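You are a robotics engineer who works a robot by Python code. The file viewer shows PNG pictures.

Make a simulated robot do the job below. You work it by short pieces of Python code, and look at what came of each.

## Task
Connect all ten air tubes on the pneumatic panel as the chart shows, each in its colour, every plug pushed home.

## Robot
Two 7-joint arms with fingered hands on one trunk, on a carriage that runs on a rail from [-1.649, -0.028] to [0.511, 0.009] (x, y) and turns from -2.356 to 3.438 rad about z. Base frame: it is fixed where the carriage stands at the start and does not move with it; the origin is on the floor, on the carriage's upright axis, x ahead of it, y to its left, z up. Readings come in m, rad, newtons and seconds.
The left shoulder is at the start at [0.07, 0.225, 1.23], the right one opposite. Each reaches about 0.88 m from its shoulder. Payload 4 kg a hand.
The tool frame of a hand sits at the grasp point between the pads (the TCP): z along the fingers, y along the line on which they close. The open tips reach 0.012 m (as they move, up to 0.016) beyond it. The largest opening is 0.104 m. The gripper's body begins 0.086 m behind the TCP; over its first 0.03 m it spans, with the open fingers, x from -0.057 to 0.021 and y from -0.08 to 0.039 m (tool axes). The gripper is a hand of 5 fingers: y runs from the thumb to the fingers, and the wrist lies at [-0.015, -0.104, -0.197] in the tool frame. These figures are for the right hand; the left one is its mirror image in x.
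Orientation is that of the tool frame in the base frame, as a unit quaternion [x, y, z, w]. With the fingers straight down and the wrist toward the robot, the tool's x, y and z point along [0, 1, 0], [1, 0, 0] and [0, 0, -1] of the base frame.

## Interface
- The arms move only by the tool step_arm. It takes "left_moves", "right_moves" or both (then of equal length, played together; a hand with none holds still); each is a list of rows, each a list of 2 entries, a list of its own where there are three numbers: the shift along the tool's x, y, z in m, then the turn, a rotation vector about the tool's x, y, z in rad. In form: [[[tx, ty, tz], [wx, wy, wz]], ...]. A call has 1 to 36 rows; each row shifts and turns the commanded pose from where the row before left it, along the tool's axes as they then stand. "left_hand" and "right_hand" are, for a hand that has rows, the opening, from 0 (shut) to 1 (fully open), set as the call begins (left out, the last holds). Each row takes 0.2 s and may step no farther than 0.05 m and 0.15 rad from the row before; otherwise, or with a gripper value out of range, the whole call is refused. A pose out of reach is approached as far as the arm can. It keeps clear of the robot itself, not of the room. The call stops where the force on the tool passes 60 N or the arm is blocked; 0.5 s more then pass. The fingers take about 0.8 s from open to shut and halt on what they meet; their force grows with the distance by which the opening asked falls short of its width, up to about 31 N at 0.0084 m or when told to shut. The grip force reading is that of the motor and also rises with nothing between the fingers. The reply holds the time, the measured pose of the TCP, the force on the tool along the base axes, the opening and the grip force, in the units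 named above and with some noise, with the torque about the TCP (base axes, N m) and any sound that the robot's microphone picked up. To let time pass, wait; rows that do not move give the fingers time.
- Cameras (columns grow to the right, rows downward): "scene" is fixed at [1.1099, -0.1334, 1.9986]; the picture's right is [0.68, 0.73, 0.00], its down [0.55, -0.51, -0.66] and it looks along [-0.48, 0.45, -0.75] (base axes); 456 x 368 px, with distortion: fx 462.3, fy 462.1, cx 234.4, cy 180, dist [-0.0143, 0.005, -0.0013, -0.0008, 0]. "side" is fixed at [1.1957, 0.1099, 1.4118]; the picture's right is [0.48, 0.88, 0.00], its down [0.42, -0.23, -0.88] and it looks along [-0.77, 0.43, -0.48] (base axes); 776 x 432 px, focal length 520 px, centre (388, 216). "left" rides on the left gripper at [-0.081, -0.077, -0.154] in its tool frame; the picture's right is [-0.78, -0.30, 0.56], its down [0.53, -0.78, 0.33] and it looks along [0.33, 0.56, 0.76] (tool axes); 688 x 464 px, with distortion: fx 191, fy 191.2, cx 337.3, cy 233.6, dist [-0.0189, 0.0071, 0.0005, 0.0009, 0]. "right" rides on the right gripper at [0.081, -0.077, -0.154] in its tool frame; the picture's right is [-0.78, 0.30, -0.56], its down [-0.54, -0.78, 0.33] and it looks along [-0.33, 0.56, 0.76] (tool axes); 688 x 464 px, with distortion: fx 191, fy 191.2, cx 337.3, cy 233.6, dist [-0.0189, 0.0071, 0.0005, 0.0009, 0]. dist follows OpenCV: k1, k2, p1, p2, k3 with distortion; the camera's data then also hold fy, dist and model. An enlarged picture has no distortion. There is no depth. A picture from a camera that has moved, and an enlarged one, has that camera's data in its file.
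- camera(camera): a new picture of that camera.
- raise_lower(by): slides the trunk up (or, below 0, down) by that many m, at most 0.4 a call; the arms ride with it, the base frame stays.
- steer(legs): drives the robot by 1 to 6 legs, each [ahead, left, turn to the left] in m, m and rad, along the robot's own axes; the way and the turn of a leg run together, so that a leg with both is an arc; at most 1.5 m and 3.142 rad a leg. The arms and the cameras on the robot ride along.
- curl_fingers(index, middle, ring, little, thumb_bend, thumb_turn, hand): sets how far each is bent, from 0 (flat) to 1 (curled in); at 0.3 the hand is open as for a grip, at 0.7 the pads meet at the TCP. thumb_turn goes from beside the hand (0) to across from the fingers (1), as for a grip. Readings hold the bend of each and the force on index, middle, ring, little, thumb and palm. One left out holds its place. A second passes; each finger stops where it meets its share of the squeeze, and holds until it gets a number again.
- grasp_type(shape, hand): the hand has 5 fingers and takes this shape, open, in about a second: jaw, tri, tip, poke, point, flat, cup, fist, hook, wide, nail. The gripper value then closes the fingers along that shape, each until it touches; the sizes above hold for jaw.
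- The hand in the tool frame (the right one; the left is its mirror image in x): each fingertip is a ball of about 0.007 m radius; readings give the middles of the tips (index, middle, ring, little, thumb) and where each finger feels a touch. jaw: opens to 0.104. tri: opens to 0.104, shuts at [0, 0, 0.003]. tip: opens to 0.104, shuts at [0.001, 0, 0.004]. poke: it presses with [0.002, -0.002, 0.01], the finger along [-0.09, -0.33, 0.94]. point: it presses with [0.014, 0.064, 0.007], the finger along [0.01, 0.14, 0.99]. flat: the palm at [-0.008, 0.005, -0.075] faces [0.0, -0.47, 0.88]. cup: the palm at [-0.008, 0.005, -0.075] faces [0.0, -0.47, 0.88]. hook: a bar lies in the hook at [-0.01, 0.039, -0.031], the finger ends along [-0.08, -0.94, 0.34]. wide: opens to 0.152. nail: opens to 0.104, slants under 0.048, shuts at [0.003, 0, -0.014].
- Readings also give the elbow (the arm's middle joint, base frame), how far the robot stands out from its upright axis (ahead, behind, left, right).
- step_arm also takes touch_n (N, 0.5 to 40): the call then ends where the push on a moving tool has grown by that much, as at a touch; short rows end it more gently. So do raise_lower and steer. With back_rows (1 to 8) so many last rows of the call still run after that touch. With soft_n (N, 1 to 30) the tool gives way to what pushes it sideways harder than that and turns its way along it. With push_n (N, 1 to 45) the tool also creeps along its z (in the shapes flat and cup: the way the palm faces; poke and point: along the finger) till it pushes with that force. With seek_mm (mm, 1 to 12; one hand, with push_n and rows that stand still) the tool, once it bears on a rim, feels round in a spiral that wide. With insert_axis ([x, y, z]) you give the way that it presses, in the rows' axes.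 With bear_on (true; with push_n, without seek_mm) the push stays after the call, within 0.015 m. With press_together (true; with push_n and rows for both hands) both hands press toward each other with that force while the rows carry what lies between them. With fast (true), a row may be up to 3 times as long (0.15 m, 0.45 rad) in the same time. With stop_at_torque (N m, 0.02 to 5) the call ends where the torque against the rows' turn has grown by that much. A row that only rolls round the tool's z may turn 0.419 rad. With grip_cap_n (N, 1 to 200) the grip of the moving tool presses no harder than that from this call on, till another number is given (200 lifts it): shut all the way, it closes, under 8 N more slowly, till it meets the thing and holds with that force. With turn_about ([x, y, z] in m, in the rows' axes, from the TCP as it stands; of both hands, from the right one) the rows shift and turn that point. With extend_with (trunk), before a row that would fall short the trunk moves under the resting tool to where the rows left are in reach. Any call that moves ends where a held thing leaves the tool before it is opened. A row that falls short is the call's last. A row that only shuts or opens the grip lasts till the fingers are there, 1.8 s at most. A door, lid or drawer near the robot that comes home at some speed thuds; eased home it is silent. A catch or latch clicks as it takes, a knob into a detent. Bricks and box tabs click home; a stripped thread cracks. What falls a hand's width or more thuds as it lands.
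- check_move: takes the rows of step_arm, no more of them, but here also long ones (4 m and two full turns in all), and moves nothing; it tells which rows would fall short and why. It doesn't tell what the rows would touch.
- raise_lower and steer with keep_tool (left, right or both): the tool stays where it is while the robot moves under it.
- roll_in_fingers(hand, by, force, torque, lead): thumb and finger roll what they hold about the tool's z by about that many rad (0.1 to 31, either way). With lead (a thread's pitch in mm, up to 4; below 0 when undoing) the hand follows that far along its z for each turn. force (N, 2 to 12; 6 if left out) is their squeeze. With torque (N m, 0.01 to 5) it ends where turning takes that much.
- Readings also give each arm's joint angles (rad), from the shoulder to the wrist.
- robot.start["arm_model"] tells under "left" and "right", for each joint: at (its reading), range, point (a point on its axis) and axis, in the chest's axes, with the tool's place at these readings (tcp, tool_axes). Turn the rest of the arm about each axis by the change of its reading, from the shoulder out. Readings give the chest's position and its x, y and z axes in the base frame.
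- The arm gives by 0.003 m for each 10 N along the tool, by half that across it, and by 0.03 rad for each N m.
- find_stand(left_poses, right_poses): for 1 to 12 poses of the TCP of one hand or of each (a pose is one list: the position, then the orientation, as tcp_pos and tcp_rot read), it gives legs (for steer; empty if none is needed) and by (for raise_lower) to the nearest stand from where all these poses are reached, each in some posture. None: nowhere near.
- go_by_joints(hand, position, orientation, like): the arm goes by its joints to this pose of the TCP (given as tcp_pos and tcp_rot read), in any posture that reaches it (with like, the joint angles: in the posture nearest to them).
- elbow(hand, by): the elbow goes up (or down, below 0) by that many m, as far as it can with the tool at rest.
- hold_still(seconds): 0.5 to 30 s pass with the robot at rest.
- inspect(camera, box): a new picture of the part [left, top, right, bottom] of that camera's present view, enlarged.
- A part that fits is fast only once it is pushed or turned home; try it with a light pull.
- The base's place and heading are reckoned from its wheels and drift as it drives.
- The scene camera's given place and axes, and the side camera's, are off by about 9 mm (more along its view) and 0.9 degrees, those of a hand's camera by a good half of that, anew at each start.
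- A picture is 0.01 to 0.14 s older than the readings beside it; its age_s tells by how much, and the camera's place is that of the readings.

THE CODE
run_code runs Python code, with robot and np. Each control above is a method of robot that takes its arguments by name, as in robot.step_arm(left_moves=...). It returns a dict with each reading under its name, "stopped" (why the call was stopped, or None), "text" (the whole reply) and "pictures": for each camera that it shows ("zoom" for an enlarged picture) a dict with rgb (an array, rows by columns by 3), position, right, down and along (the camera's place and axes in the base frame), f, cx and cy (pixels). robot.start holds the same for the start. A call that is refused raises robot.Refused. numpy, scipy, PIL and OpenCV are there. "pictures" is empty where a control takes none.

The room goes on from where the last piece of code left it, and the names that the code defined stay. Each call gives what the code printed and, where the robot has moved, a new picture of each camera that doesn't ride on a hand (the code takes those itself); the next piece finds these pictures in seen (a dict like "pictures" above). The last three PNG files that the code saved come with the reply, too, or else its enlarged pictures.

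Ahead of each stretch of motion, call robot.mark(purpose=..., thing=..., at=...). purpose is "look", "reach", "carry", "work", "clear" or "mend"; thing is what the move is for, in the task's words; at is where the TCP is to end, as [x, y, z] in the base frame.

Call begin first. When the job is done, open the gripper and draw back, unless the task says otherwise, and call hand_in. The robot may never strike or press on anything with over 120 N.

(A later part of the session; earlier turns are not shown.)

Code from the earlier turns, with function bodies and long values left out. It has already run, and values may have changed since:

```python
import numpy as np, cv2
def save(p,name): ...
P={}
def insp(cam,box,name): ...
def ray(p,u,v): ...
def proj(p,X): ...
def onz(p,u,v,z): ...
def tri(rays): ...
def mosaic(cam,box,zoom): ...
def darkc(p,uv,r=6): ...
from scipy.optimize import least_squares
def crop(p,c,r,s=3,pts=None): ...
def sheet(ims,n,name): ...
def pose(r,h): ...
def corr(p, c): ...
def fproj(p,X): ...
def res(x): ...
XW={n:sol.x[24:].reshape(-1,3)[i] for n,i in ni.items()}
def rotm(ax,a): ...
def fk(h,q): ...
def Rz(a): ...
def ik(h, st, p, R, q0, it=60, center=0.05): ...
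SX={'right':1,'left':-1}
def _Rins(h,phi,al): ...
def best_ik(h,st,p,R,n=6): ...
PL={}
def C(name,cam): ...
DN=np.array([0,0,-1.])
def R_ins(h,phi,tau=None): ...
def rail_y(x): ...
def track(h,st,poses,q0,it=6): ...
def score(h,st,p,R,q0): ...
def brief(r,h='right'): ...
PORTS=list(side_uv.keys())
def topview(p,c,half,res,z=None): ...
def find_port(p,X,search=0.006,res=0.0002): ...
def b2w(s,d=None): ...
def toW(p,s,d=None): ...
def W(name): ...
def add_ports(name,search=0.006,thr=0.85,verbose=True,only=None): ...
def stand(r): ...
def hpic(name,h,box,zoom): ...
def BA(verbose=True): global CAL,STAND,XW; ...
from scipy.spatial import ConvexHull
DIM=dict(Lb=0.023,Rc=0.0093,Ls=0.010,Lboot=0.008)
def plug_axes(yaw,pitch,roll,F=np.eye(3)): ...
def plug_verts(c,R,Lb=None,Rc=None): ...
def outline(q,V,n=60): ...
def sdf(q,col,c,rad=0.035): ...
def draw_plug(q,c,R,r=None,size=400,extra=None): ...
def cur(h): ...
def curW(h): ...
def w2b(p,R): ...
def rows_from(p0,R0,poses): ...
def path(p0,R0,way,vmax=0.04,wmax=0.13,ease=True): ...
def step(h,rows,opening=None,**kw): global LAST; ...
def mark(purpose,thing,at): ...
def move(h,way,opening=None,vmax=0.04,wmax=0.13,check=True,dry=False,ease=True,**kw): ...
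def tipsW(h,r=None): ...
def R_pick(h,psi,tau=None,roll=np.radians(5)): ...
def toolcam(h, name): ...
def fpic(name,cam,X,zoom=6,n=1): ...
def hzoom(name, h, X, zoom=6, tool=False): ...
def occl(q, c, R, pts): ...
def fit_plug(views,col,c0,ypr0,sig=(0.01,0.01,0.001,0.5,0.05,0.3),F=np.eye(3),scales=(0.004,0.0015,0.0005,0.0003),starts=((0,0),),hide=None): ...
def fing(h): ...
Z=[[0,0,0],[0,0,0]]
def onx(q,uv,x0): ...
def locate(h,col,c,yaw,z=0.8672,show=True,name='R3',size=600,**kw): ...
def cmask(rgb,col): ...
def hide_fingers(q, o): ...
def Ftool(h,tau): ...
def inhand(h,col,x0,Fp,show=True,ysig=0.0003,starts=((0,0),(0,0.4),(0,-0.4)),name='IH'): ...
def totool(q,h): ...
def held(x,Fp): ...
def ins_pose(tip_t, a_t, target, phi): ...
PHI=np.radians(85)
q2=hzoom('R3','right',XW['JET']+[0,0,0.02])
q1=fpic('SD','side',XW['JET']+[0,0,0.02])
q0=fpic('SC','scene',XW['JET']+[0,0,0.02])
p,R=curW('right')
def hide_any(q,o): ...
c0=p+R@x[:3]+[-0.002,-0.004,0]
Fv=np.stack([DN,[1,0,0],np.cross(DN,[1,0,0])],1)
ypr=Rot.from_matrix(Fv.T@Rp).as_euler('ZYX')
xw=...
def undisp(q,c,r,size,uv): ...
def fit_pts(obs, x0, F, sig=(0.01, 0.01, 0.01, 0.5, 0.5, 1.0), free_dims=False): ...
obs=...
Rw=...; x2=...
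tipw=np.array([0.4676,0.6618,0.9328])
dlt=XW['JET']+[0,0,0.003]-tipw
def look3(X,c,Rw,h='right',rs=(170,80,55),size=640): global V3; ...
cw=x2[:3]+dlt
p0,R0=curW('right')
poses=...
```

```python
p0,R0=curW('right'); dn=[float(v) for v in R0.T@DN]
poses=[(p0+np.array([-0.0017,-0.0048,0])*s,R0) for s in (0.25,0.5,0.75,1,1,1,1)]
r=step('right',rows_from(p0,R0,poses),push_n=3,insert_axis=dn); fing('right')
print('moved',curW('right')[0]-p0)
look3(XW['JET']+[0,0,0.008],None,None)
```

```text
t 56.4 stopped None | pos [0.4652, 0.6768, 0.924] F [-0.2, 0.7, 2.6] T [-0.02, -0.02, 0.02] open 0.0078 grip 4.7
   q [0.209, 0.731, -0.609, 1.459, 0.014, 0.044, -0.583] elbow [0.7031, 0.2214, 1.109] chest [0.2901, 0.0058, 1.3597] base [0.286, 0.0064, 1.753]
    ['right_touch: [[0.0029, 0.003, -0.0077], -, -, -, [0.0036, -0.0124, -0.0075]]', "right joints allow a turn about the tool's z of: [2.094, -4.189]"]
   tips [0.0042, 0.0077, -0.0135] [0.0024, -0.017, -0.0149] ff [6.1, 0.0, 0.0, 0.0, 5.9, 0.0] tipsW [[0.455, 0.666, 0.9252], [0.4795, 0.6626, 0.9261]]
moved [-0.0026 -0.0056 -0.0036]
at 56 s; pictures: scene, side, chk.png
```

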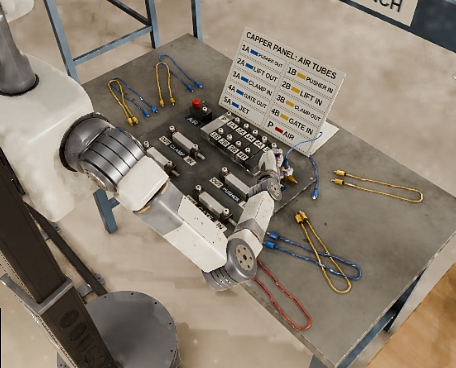

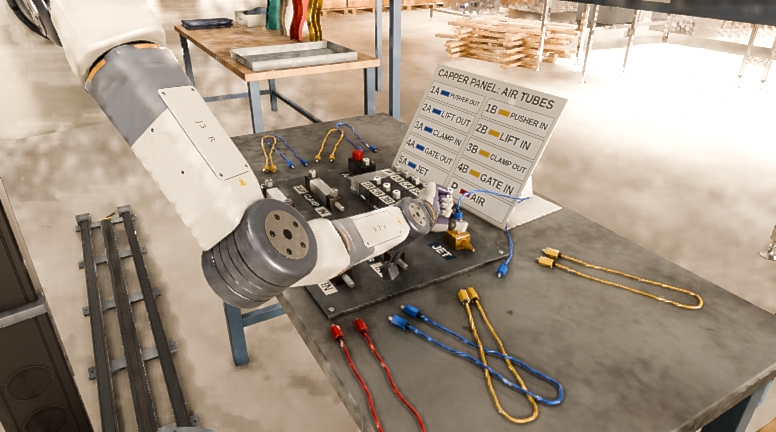

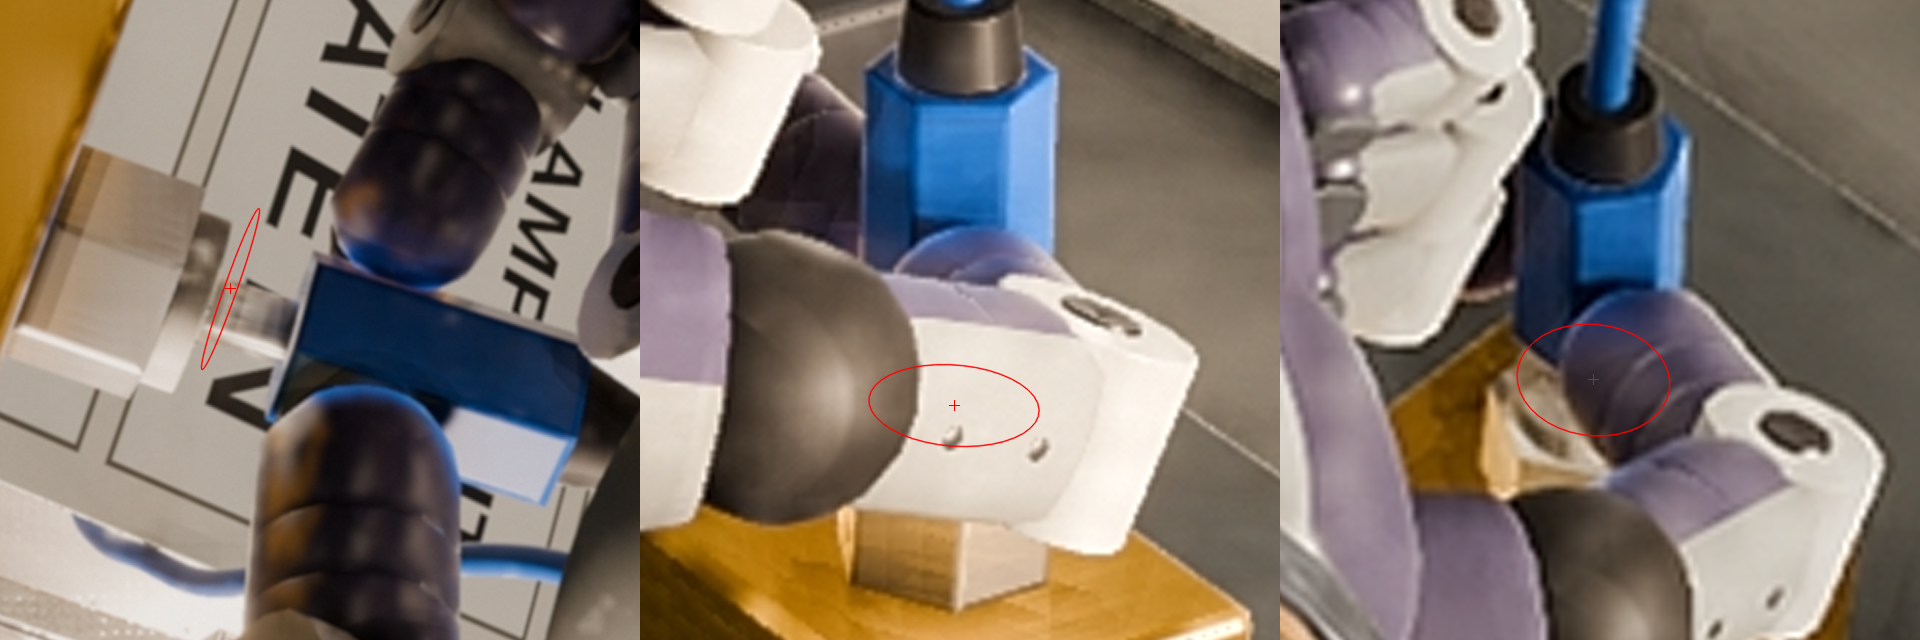

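```python
p0,R0=curW('right')
r=step('right',[Z]*3,opening=0,grip_cap_n=16); fing('right')
r=step('right',[Z]*5,push_n=9,insert_axis=dn); fing('right')
print('moved',curW('right')[0]-p0)
look3(XW['JET']+[0,0,0.008],None,None)
```

```text
t 57.2 stopped None | pos [0.4661, 0.6761, 0.9246] F [2.6, 0.1, 2.9] T [-0.01, -0.08, 0.01] open 0.005 grip 16.1
   q [0.209, 0.733, -0.609, 1.459, 0.014, 0.044, -0.581] elbow [0.7031, 0.2214, 1.109] chest [0.2906, 0.0057, 1.3597] base [0.2861, 0.0064, 1.753]
    ['right_touch: [[0.0029, 0.0041, -0.007], -, -, -, [0.0049, -0.0114, -0.0074]]', "right joints allow a turn about the tool's z of: [2.094, -4.189]"]
   tips [0.0028, 0.0083, -0.0133] [0.0022, -0.0164, -0.0127] ff [15.8, 0.0, 0.0, 0.0, 17.6, 0.0] tipsW [[0.4554, 0.666, 0.927], [0.4801, 0.6641, 0.9263]]
t 58.4 stopped None | pos [0.4669, 0.6756, 0.9226] F [3.5, 0.2, 7.2] T [-0.09, -0.07, 0.0] open 0.005 grip 15.9
   q [0.209, 0.726, -0.607, 1.447, 0.01, 0.052, -0.585] elbow [0.6991, 0.2206, 1.1084] chest [0.289, 0.0029, 1.3604] base [0.286, 0.0064, 1.753]
    ['right_touch: [[0.0021, 0.0035, -0.0074], -, -, -, [0.0047, -0.011, -0.0069]]', "right joints allow a turn about the tool's z of: [2.094, -4.189]"]
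   tips [0.0028, 0.0083, -0.0133] [0.0023, -0.0147, -0.0149] ff [16.0, 0.0, 0.0, 0.1, 17.7, 0.0] tipsW [[0.4562, 0.6655, 0.925], [0.479, 0.6617, 0.925]]
moved [ 0.0017 -0.0012 -0.0014]
at 58 s; pictures: scene, side, chk.png
```

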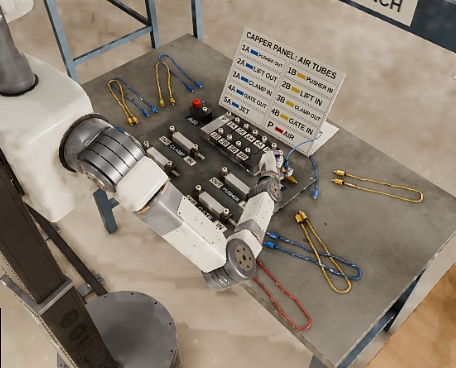

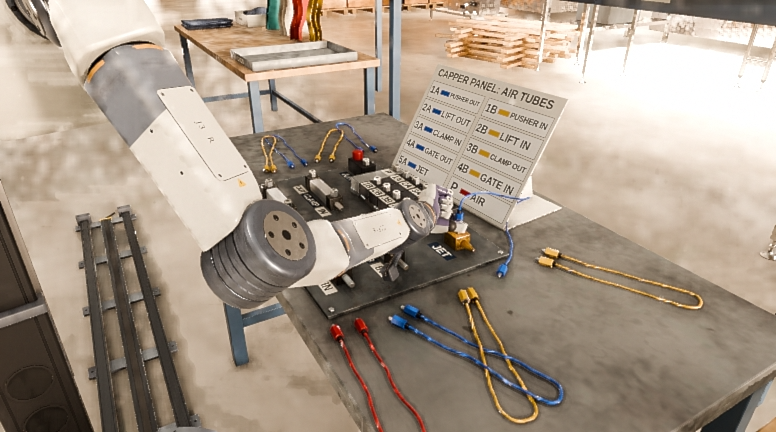

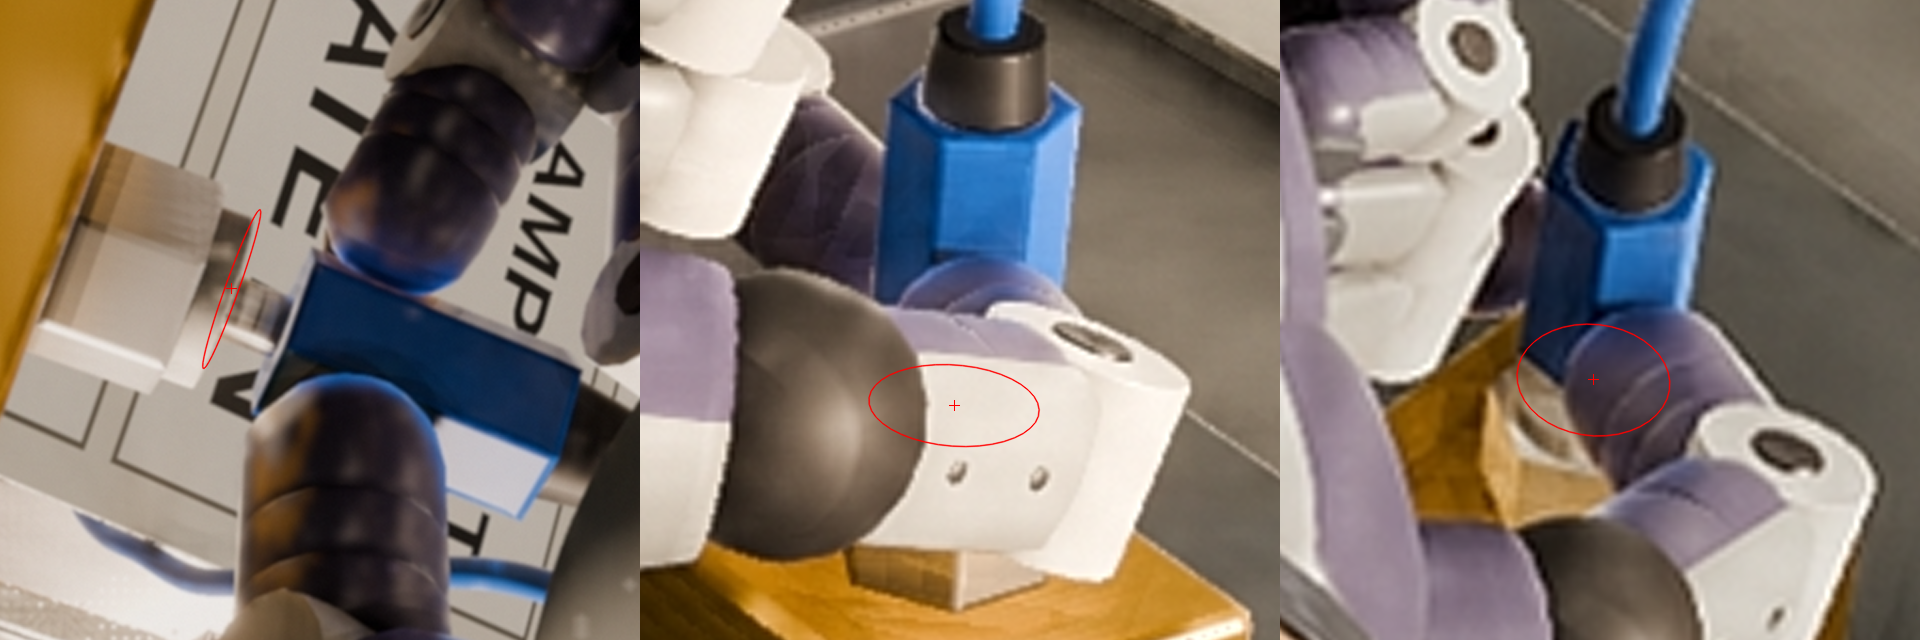

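```python
p0,R0=curW('right')
poses=[(p0+np.array([0.0005,-0.0007,0])*s,R0) for s in (0.5,1,1,1,1,1,1)]
r=step('right',rows_from(p0,R0,poses),opening=0,grip_cap_n=24,push_n=15,insert_axis=dn); fing('right')
print('moved',curW('right')[0]-p0)
look3(XW['JET']+[0,0,0.008],None,None)
```

```text
t 60.2 stopped None | pos [0.4679, 0.6766, 0.9171] F [3.3, 1.4, 10.9] T [-0.09, -0.03, 0.05] open 0.004 grip 23.9
   q [0.206, 0.714, -0.604, 1.424, 0.003, 0.072, -0.59] elbow [0.6946, 0.2181, 1.1028] chest [0.2889, 0.0026, 1.3603] base [0.286, 0.0064, 1.753]
    ['right_touch: [[0.0018, 0.0042, -0.0086], -, -, -, [0.0044, -0.0104, -0.0076]]', "right joints allow a turn about the tool's z of: [2.094, -4.189]", 'heard: snap']
   tips [0.0047, 0.0079, -0.0129] [0.0003, -0.0149, -0.0125] ff [25.8, 0.1, 0.0, 0.0, 24.2, 0.0] tipsW [[0.4575, 0.6662, 0.9175], [0.4805, 0.6656, 0.9204]]
moved [ 0.001   0.001  -0.0055]
at 60 s; pictures: scene, side, chk.png
```

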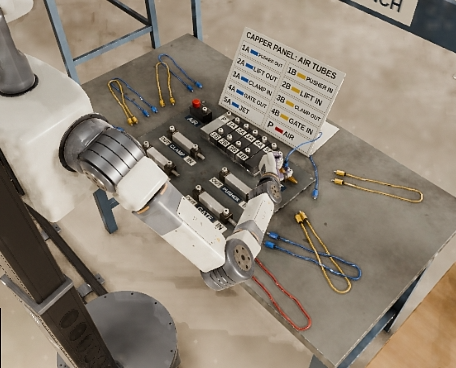

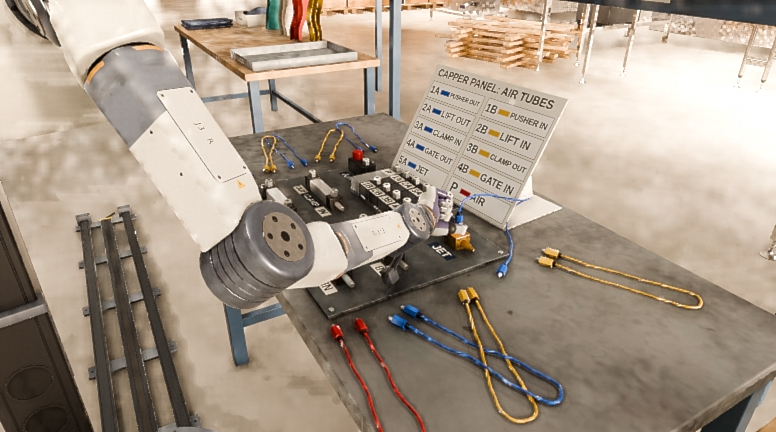

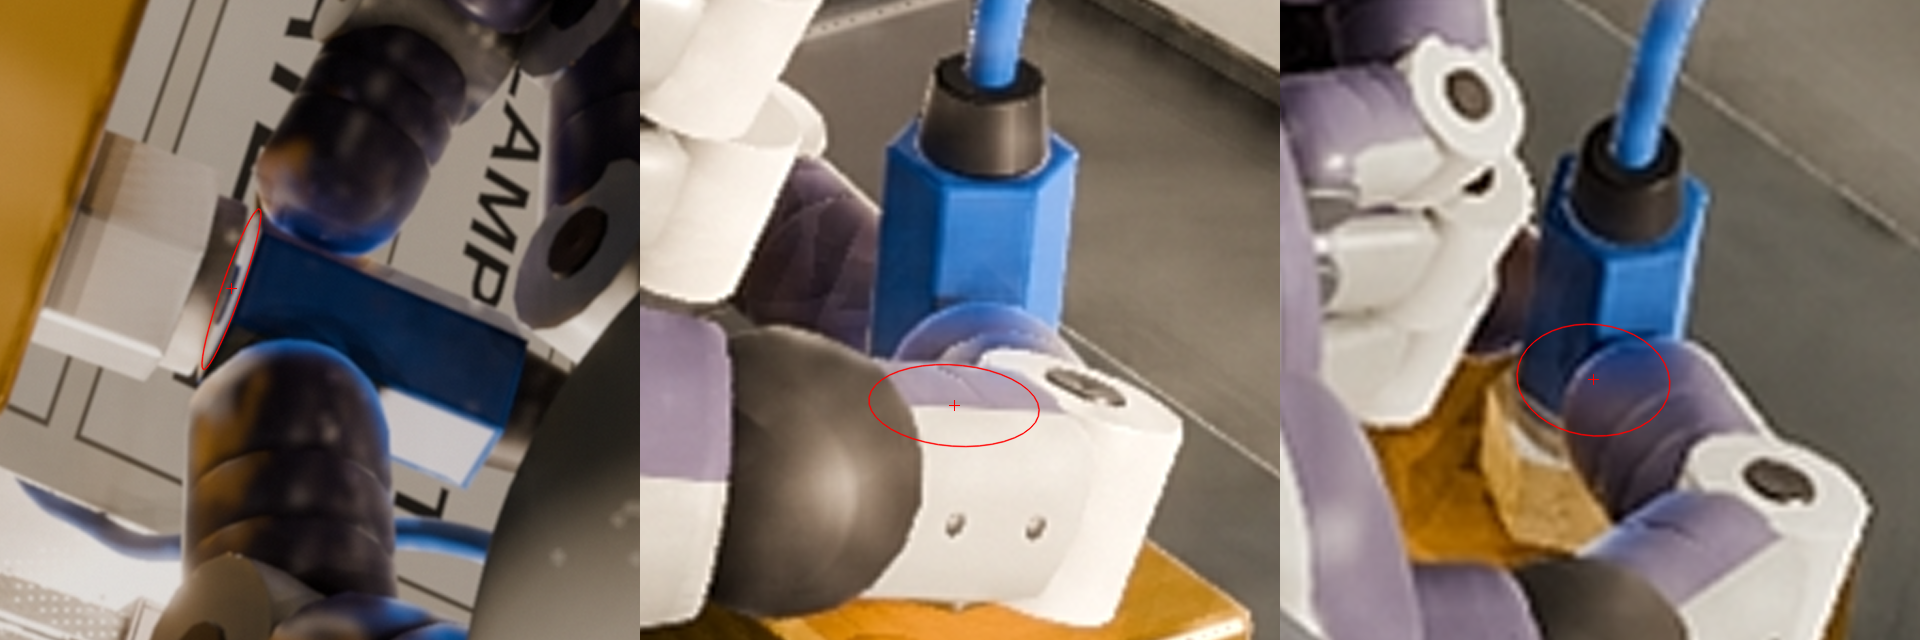

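```python
p0,R0=curW('right')
poses=[(p0+np.array([0,0,z]),R0) for z in (0.0015,0.003,0.004,0.005,0.006,0.007)]
r=step('right',rows_from(p0,R0,poses),touch_n=5); fing('right')
print('moved',curW('right')[0]-p0)
look3(XW['JET']+[0,0,0.008],None,None)
```

```text
t 61.6 stopped None | pos [0.4684, 0.677, 0.9174] F [0.7, 3.0, 1.0] T [0.02, -0.07, 0.02] open 0.004 grip 24.0
   q [0.206, 0.721, -0.607, 1.436, 0.005, 0.059, -0.586] elbow [0.6969, 0.2207, 1.1024] chest [0.2888, 0.0055, 1.3593] base [0.286, 0.0064, 1.753]
    ['right_touch: [[0.0038, 0.0049, -0.0069], -, -, -, [0.005, -0.0115, -0.0074]]', "right joints allow a turn about the tool's z of: [2.094, -4.189]"]
   tips [0.0029, 0.0094, -0.012] [0.0022, -0.0149, -0.0123] ff [25.5, 0.1, 0.0, 0.0, 28.6, 0.1] tipsW [[0.4567, 0.6682, 0.9193], [0.4809, 0.6656, 0.919]]
moved [0.0005 0.0004 0.0003]
at 62 s; pictures: scene, side, chk.png
```

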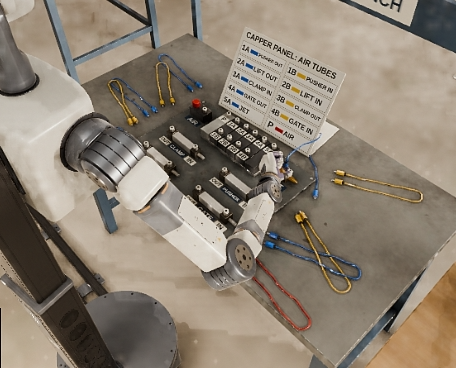

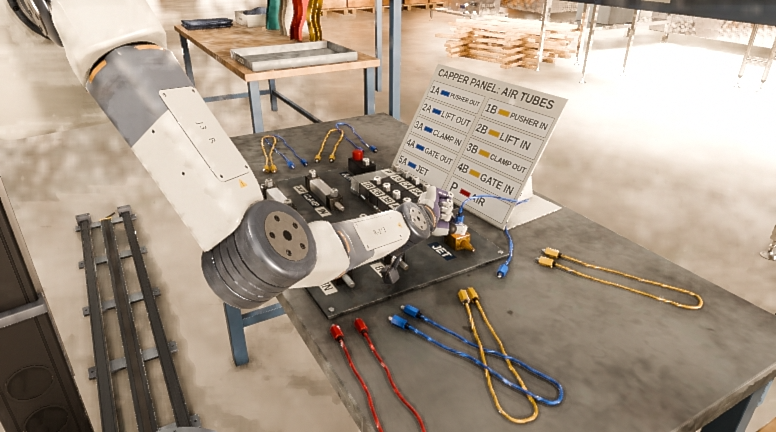

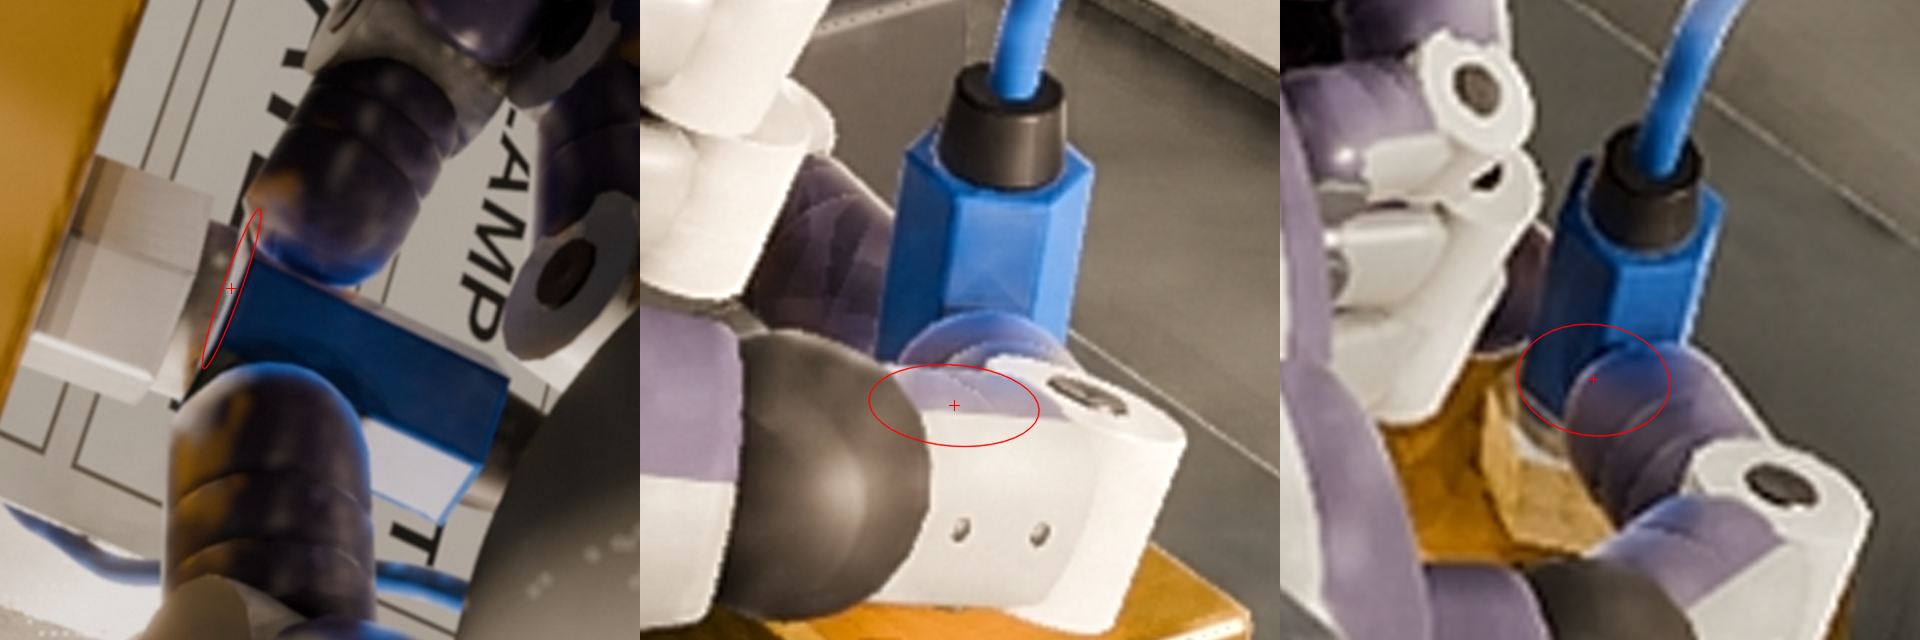

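```python
p0,R0=curW('right')
poses=[(p0+np.array([0,0,z]),R0) for z in (0.002,0.0038,0.0038,0.0038)]
r=step('right',rows_from(p0,R0,poses)); fing('right')
print('moved',curW('right')[0]-p0)
look3(XW['JET']+[0,0,0.008],None,None)
```

```text
t 62.6 stopped None | pos [0.469, 0.6776, 0.9198] F [2.5, 2.1, -4.6] T [0.1, -0.09, 0.06] open 0.0034 grip 23.9
   q [0.209, 0.726, -0.611, 1.442, 0.007, 0.051, -0.583] elbow [0.702, 0.2218, 1.1055] chest [0.2894, 0.0055, 1.3603] base [0.2861, 0.0064, 1.753]
    ['right_touch: [[0.0053, 0.0042, -0.0074], -, -, -, [0.007, -0.01, -0.0074]]', "right joints allow a turn about the tool's z of: [2.094, -4.189]"]
   tips [0.0029, 0.0094, -0.012] [0.003, -0.0149, -0.0137] ff [23.4, 0.0, 0.0, 0.1, 27.8, 0.0] tipsW [[0.4573, 0.6688, 0.9217], [0.4813, 0.6646, 0.9213]]
moved [0.0006 0.0006 0.0024]
at 63 s; pictures: scene, side, chk.png
```

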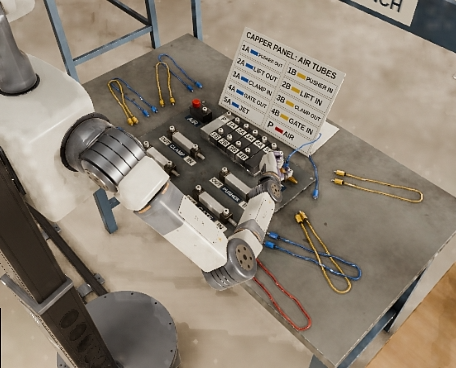

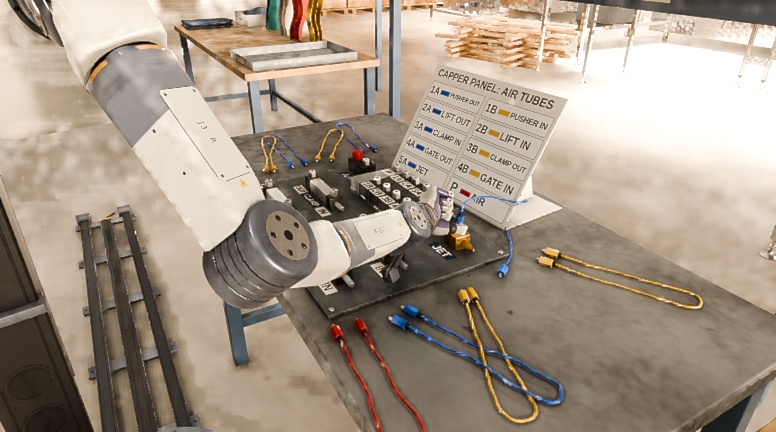

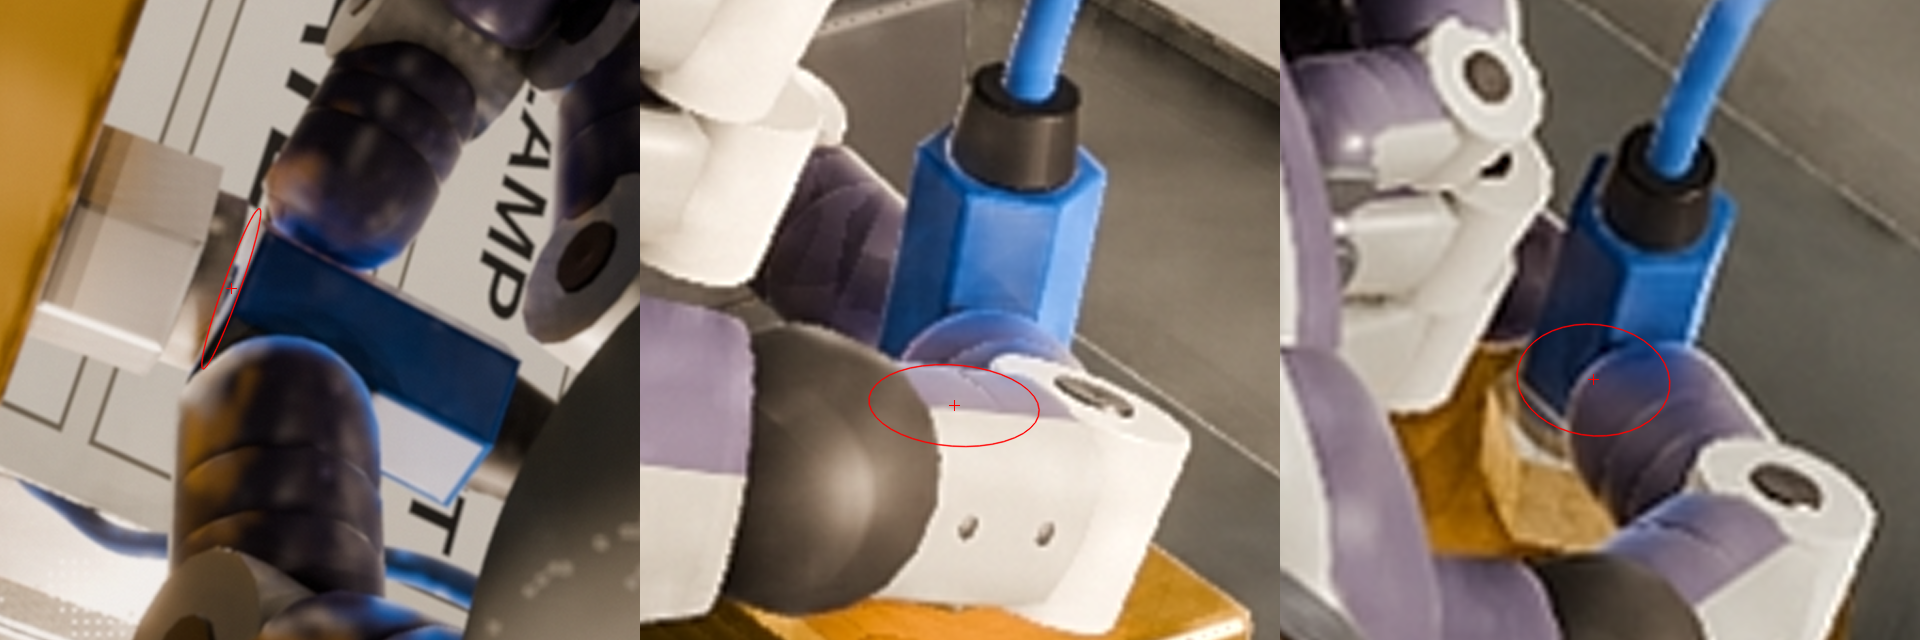

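```python
p0,R0=curW('right'); b=np.array([np.cos(PHI),np.sin(PHI),0])
mark('clear','blue tube at JET',p0-0.05*b+[0,0,0.12])
poses,rows=path(p0,R0,[(p0-0.02*b+[0,0,0.006],R0),(p0-0.05*b+[0,0,0.12],R0)],vmax=0.03)
r=step('right',rows_from(p0,R0,[(p0+[0,0,-0.002],R0),(p0+[0,0,-0.002],R0)]+poses),opening=0.26)
Q=W('SCENE_R')
def plen(pts): 
    X=np.array([onz(Q,u,v,0.8625) for u,v in pts]); return np.linalg.norm(np.diff(X,axis=0),axis=1).sum()
print('red',plen([(136,626),(200,706),(278,790),(335,876),(400,960),(455,1010),(490,1019),(525,1006),(542,975),(528,938),(470,858),(375,780),(310,695),(245,635),(203,580)]))
print('blue',plen([(522,299),(600,375),(680,428),(770,518),(870,589),(905,602),(935,590),(944,560),(920,528),(845,463),(790,425),(700,370),(640,313),(571,261)]))
print('yel',plen([(744,139),(850,175),(960,195),(1060,222),(1170,251),(1205,243),(1216,215),(1195,188),(1090,163),(1000,148),(930,127),(850,114),(756,87)]))
print('knob',tri([ray(W('SIDE'),637,108),ray(W('SCENE'),517,68),ray(W('R1'),1057,600)]))
P['t1']=mosaic('side',[410,160,560,290],6); save(P['t1'],'a.png')
P['t2']=mosaic('scene',[240,110,350,220],6); save(P['t2'],'b.png')
```

```text
t 64.8 stopped None | pos [0.4622, 0.6245, 1.0403] F [-0.7, -0.5, -0.7] T [-0.03, 0.0, 0.0] open 0.0275 grip 0.1
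   q [0.075, 0.953, -0.482, 1.948, 0.091, -0.253, -0.513] elbow [0.7607, 0.1978, 1.1559] chest [0.2897, 0.0047, 1.3591] base [0.286, 0.0064, 1.753]
    ["right joints allow a turn about the tool's z of: [1.571, -3.665]"]
red 0.5230193640725486
blue 0.5232471430180785
yel 0.5216352823379922
knob (array([0.0293, 0.6608, 0.9224]), [np.float64(0.00045625037759900144), np.float64(0.0007119188533768381), np.float64(0.0003149947729823619)])
at 65 s; pictures: scene, side, a.png, b.png
```

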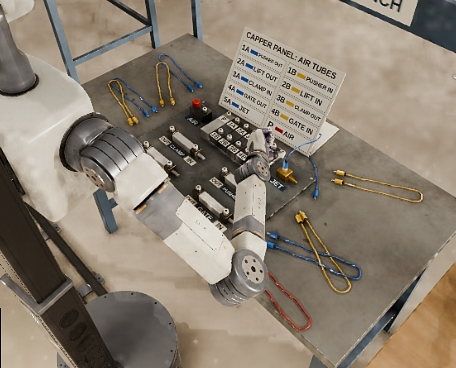

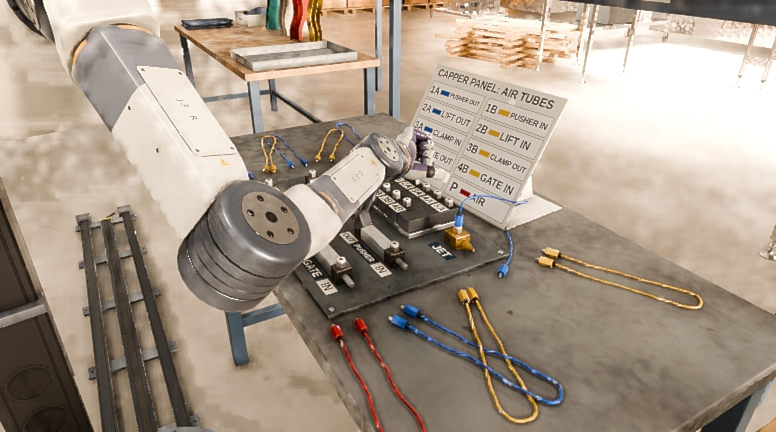

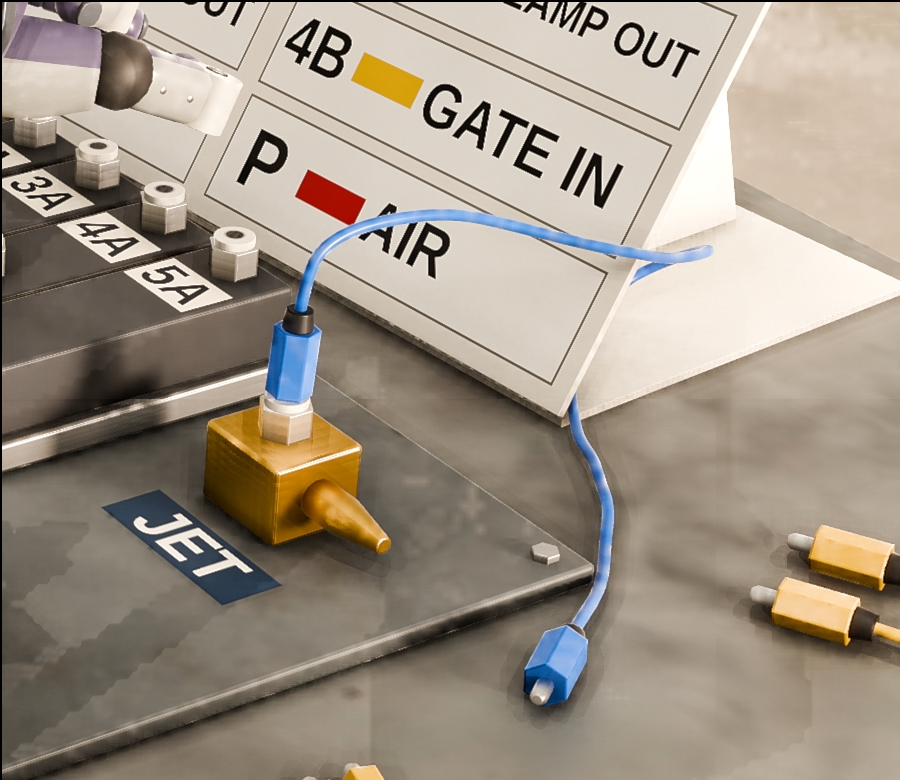

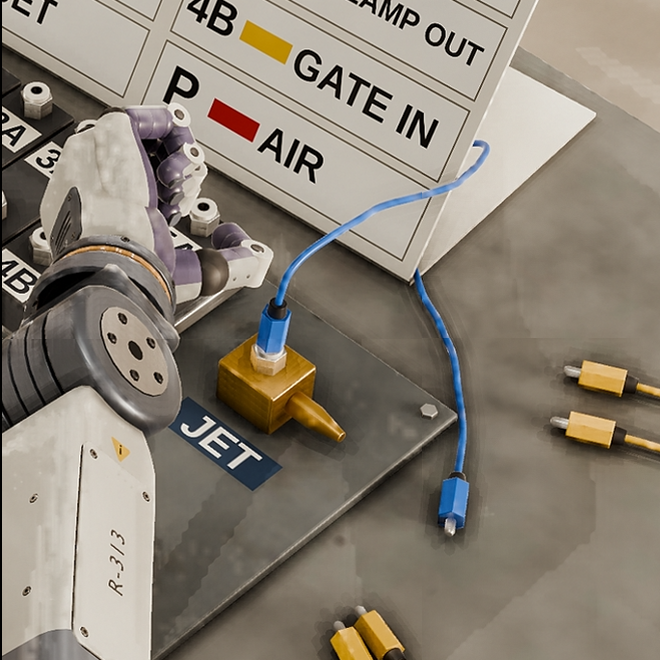

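```python
def Rp_(h,psi,tau,opt):
    a=np.array([np.cos(psi),np.sin(psi),0]); s=SX[h]*(1 if opt==1 else -1)
    z=np.sin(tau)*a+np.cos(tau)*DN; x=s*(np.cos(tau)*a-np.sin(tau)*DN)
    return np.stack([x,np.cross(z,x),z],1)
def Ri_(h,phi,tilt,opt):
    b=np.array([np.cos(phi),np.sin(phi),0]); s=SX[h]*(1 if opt==1 else -1)
    z=np.sin(tilt)*b+np.cos(tilt)*DN; x=s*(-np.cos(tilt)*b+np.sin(tilt)*DN)
    return np.stack([x,np.cross(z,x),z],1)
D=np.radians
def NP(h): return np.array([0.002*SX[h],-0.002,-0.014])
def sols(h,st,X,R,n=8):
    o=best_ik(h,st,X-R@NP(h),R,n)
    return o
for st in [(0.286,0.006,1.3,1.1),(0.36,0.007,1.3,1.2),(0.42,0.007,1.33,1.3)]:
    print(st)
    for h,k,opt,tau in [('left','r1',2,30),('left','r1',2,15),('right','r2',1,25)]:
        o=sols(h,st,PL[k][0],Rp_(h,PL[k][1],D(tau),opt))
        for t in o[:3]: print('  ',h,k,tau,round(t[0],2),t[1].round(2),t[2][3].round(2))
st=(0.2,0.004,1.33,1.45); print(st)
for h,k,opt,phs in [('left','AIR',2,(30,60,90)),('right','P',1,(70,100,130)),('right','P',2,(100,140,170))]:
    for ph in phs:
        o=sols(h,st,XW[k]+[0,0,0.018],Ri_(h,D(ph),D(50),opt))
        for t in o[:2]: print('  ',h,k,opt,ph,round(t[0],2),t[1].round(2),t[2][3].round(2))
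```

```text
(0.286, 0.006, 1.3, 1.1)
   left r1 15 0.1 [ 0.5  -0.3  -1.14  1.22 -0.35 -1.86  1.3 ] [0.3  0.26 1.02]
   left r1 15 0.06 [ 0.42 -0.35 -1.03  1.22 -0.5  -1.82  1.21] [0.3  0.23 1.02]
   left r1 15 0.05 [ 0.41 -0.35 -1.02  1.22 -0.52 -1.81  1.2 ] [0.3  0.23 1.02]
   right r2 25 0.73 [ 0.11  0.38 -0.34  1.79  0.78 -1.08  0.12] [ 0.65 -0.04  0.99]
   right r2 25 0.73 [ 0.11  0.37 -0.33  1.79  0.77 -1.08  0.11] [ 0.65 -0.04  0.99]
   right r2 25 0.73 [ 0.14  0.45 -0.41  1.79  0.8  -1.03  0.17] [ 0.67 -0.04  1.  ]
(0.36, 0.007, 1.3, 1.2)
   left r1 30 0.04 [ 0.37 -0.34 -1.11  1.24 -0.61 -1.97  1.01] [0.34 0.22 1.01]
   left r1 30 0.03 [ 0.32 -0.37 -1.05  1.24 -0.7  -1.94  0.97] [0.34 0.2  1.01]
   left r1 30 0.02 [ 0.29 -0.38 -1.02  1.24 -0.75 -1.92  0.94] [0.34 0.19 1.01]
   left r1 15 0.16 [ 0.28 -0.24 -1.06  1.48 -0.58 -1.84  1.09] [0.3  0.21 0.99]
   left r1 15 0.11 [ 0.19 -0.29 -0.97  1.48 -0.72 -1.77  1.  ] [0.31 0.18 0.99]
   left r1 15 0.1 [ 0.17 -0.3  -0.95  1.48 -0.73 -1.76  0.99] [0.31 0.17 0.99]
   right r2 25 0.57 [-0.01  0.39 -0.4   1.94  0.59 -1.03  0.34] [ 0.72 -0.04  0.98]
   right r2 25 0.57 [-0.    0.42 -0.42  1.94  0.59 -1.02  0.36] [ 0.72 -0.04  0.99]
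   right r2 25 0.57 [ 0.04  0.49 -0.5   1.94  0.6  -0.96  0.45] [ 0.75 -0.04  1.  ]
(0.42, 0.007, 1.33, 1.3)
   left r1 30 0.08 [ 0.12 -0.32 -0.99  1.35 -0.89 -1.79  0.85] [0.35 0.15 1.02]
   left r1 30 0.07 [ 1.15 -0.33 -2.16  1.35 -2.28  1.8  -1.23] [0.42 0.38 1.19]
   left r1 30 0.07 [ 0.1  -0.34 -0.97  1.35  2.22  1.77 -2.3 ] [0.36 0.14 1.02]
   left r1 15 0.25 [ 0.17 -0.15 -1.09  1.56 -0.62 -1.74  1.04] [0.3  0.18 1.  ]
   left r1 15 0.21 [ 0.1  -0.19 -1.01  1.56 -0.71 -1.69  0.97] [0.31 0.15 1.  ]
   left r1 15 0.19 [ 0.07 -0.21 -0.98  1.56 -0.75 -1.67  0.95] [0.31 0.14 1.  ]
   right r2 25 0.56 [-0.01  0.53 -0.63  1.95  0.37 -0.85  0.72] [ 0.81 -0.02  1.03]
   right r2 25 0.56 [ 0.02  0.56 -0.67  1.95  0.37 -0.84  0.77] [ 0.82 -0.01  1.04]
   right r2 25 0.56 [ 0.27  0.74 -1.03  1.95  0.27 -0.75  1.15] [0.89 0.03 1.08]
(0.2, 0.004, 1.33, 1.45)
   left AIR 2 30 0.92 [ 0.47  0.71 -0.86  1.59  0.04 -0.61  2.04] [-0.21  0.26  1.1 ]
   left AIR 2 30 0.92 [ 0.28  0.53 -0.5   1.59  0.16 -0.64  1.61] [-0.16  0.22  1.05]
   left AIR 2 60 0.69 [ 0.36  0.41 -0.69  1.61 -0.4  -1.14  2.31] [-0.12  0.24  1.04]
   left AIR 2 60 0.58 [ 0.21  0.18 -0.37  1.61 -0.52 -1.01  2.02] [-0.06  0.2   1.01]
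   left AIR 2 90 0.39 [ 0.36 -0.02 -0.43  1.37 -0.86 -1.43  2.43] [0.02 0.24 1.02]
   left AIR 2 90 0.36 [ 0.35 -0.04 -0.4   1.37 -0.89 -1.41  2.41] [0.02 0.23 1.02]
   right P 1 70 0.37 [ 1.09 -0.03 -1.6   0.94  0.21 -0.5   0.07] [0.44 0.35 1.17]
   right P 1 70 0.35 [ 0.92 -0.05 -1.26  0.94  0.17 -0.54 -0.29] [0.43 0.32 1.13]
   right P 1 100 0.43 [ 1.16  0.02 -1.7   0.78 -0.89  0.28  1.04] [0.46 0.36 1.19]
   right P 1 100 0.42 [ 1.18  0.02 -1.73  0.78 -0.82  0.27  1.01] [0.46 0.36 1.2 ]
   right P 2 140 0.27 [ 0.69 -0.13 -0.9   0.96 -0.32 -0.73  2.06] [0.4  0.27 1.08]
   right P 2 140 0.27 [ 0.69 -0.13 -0.9   0.96 -0.32 -0.73  2.05] [0.4  0.27 1.08]
   right P 2 170 0.46 [ 0.96  0.05 -1.33  0.83 -2.3   0.28 -1.88] [0.46 0.33 1.14]
   right P 2 170 0.44 [ 0.93  0.04 -1.24  0.83 -2.3   0.31 -1.97] [0.46 0.32 1.13]
at 65 s; pictures: none, as the robot has not moved
```

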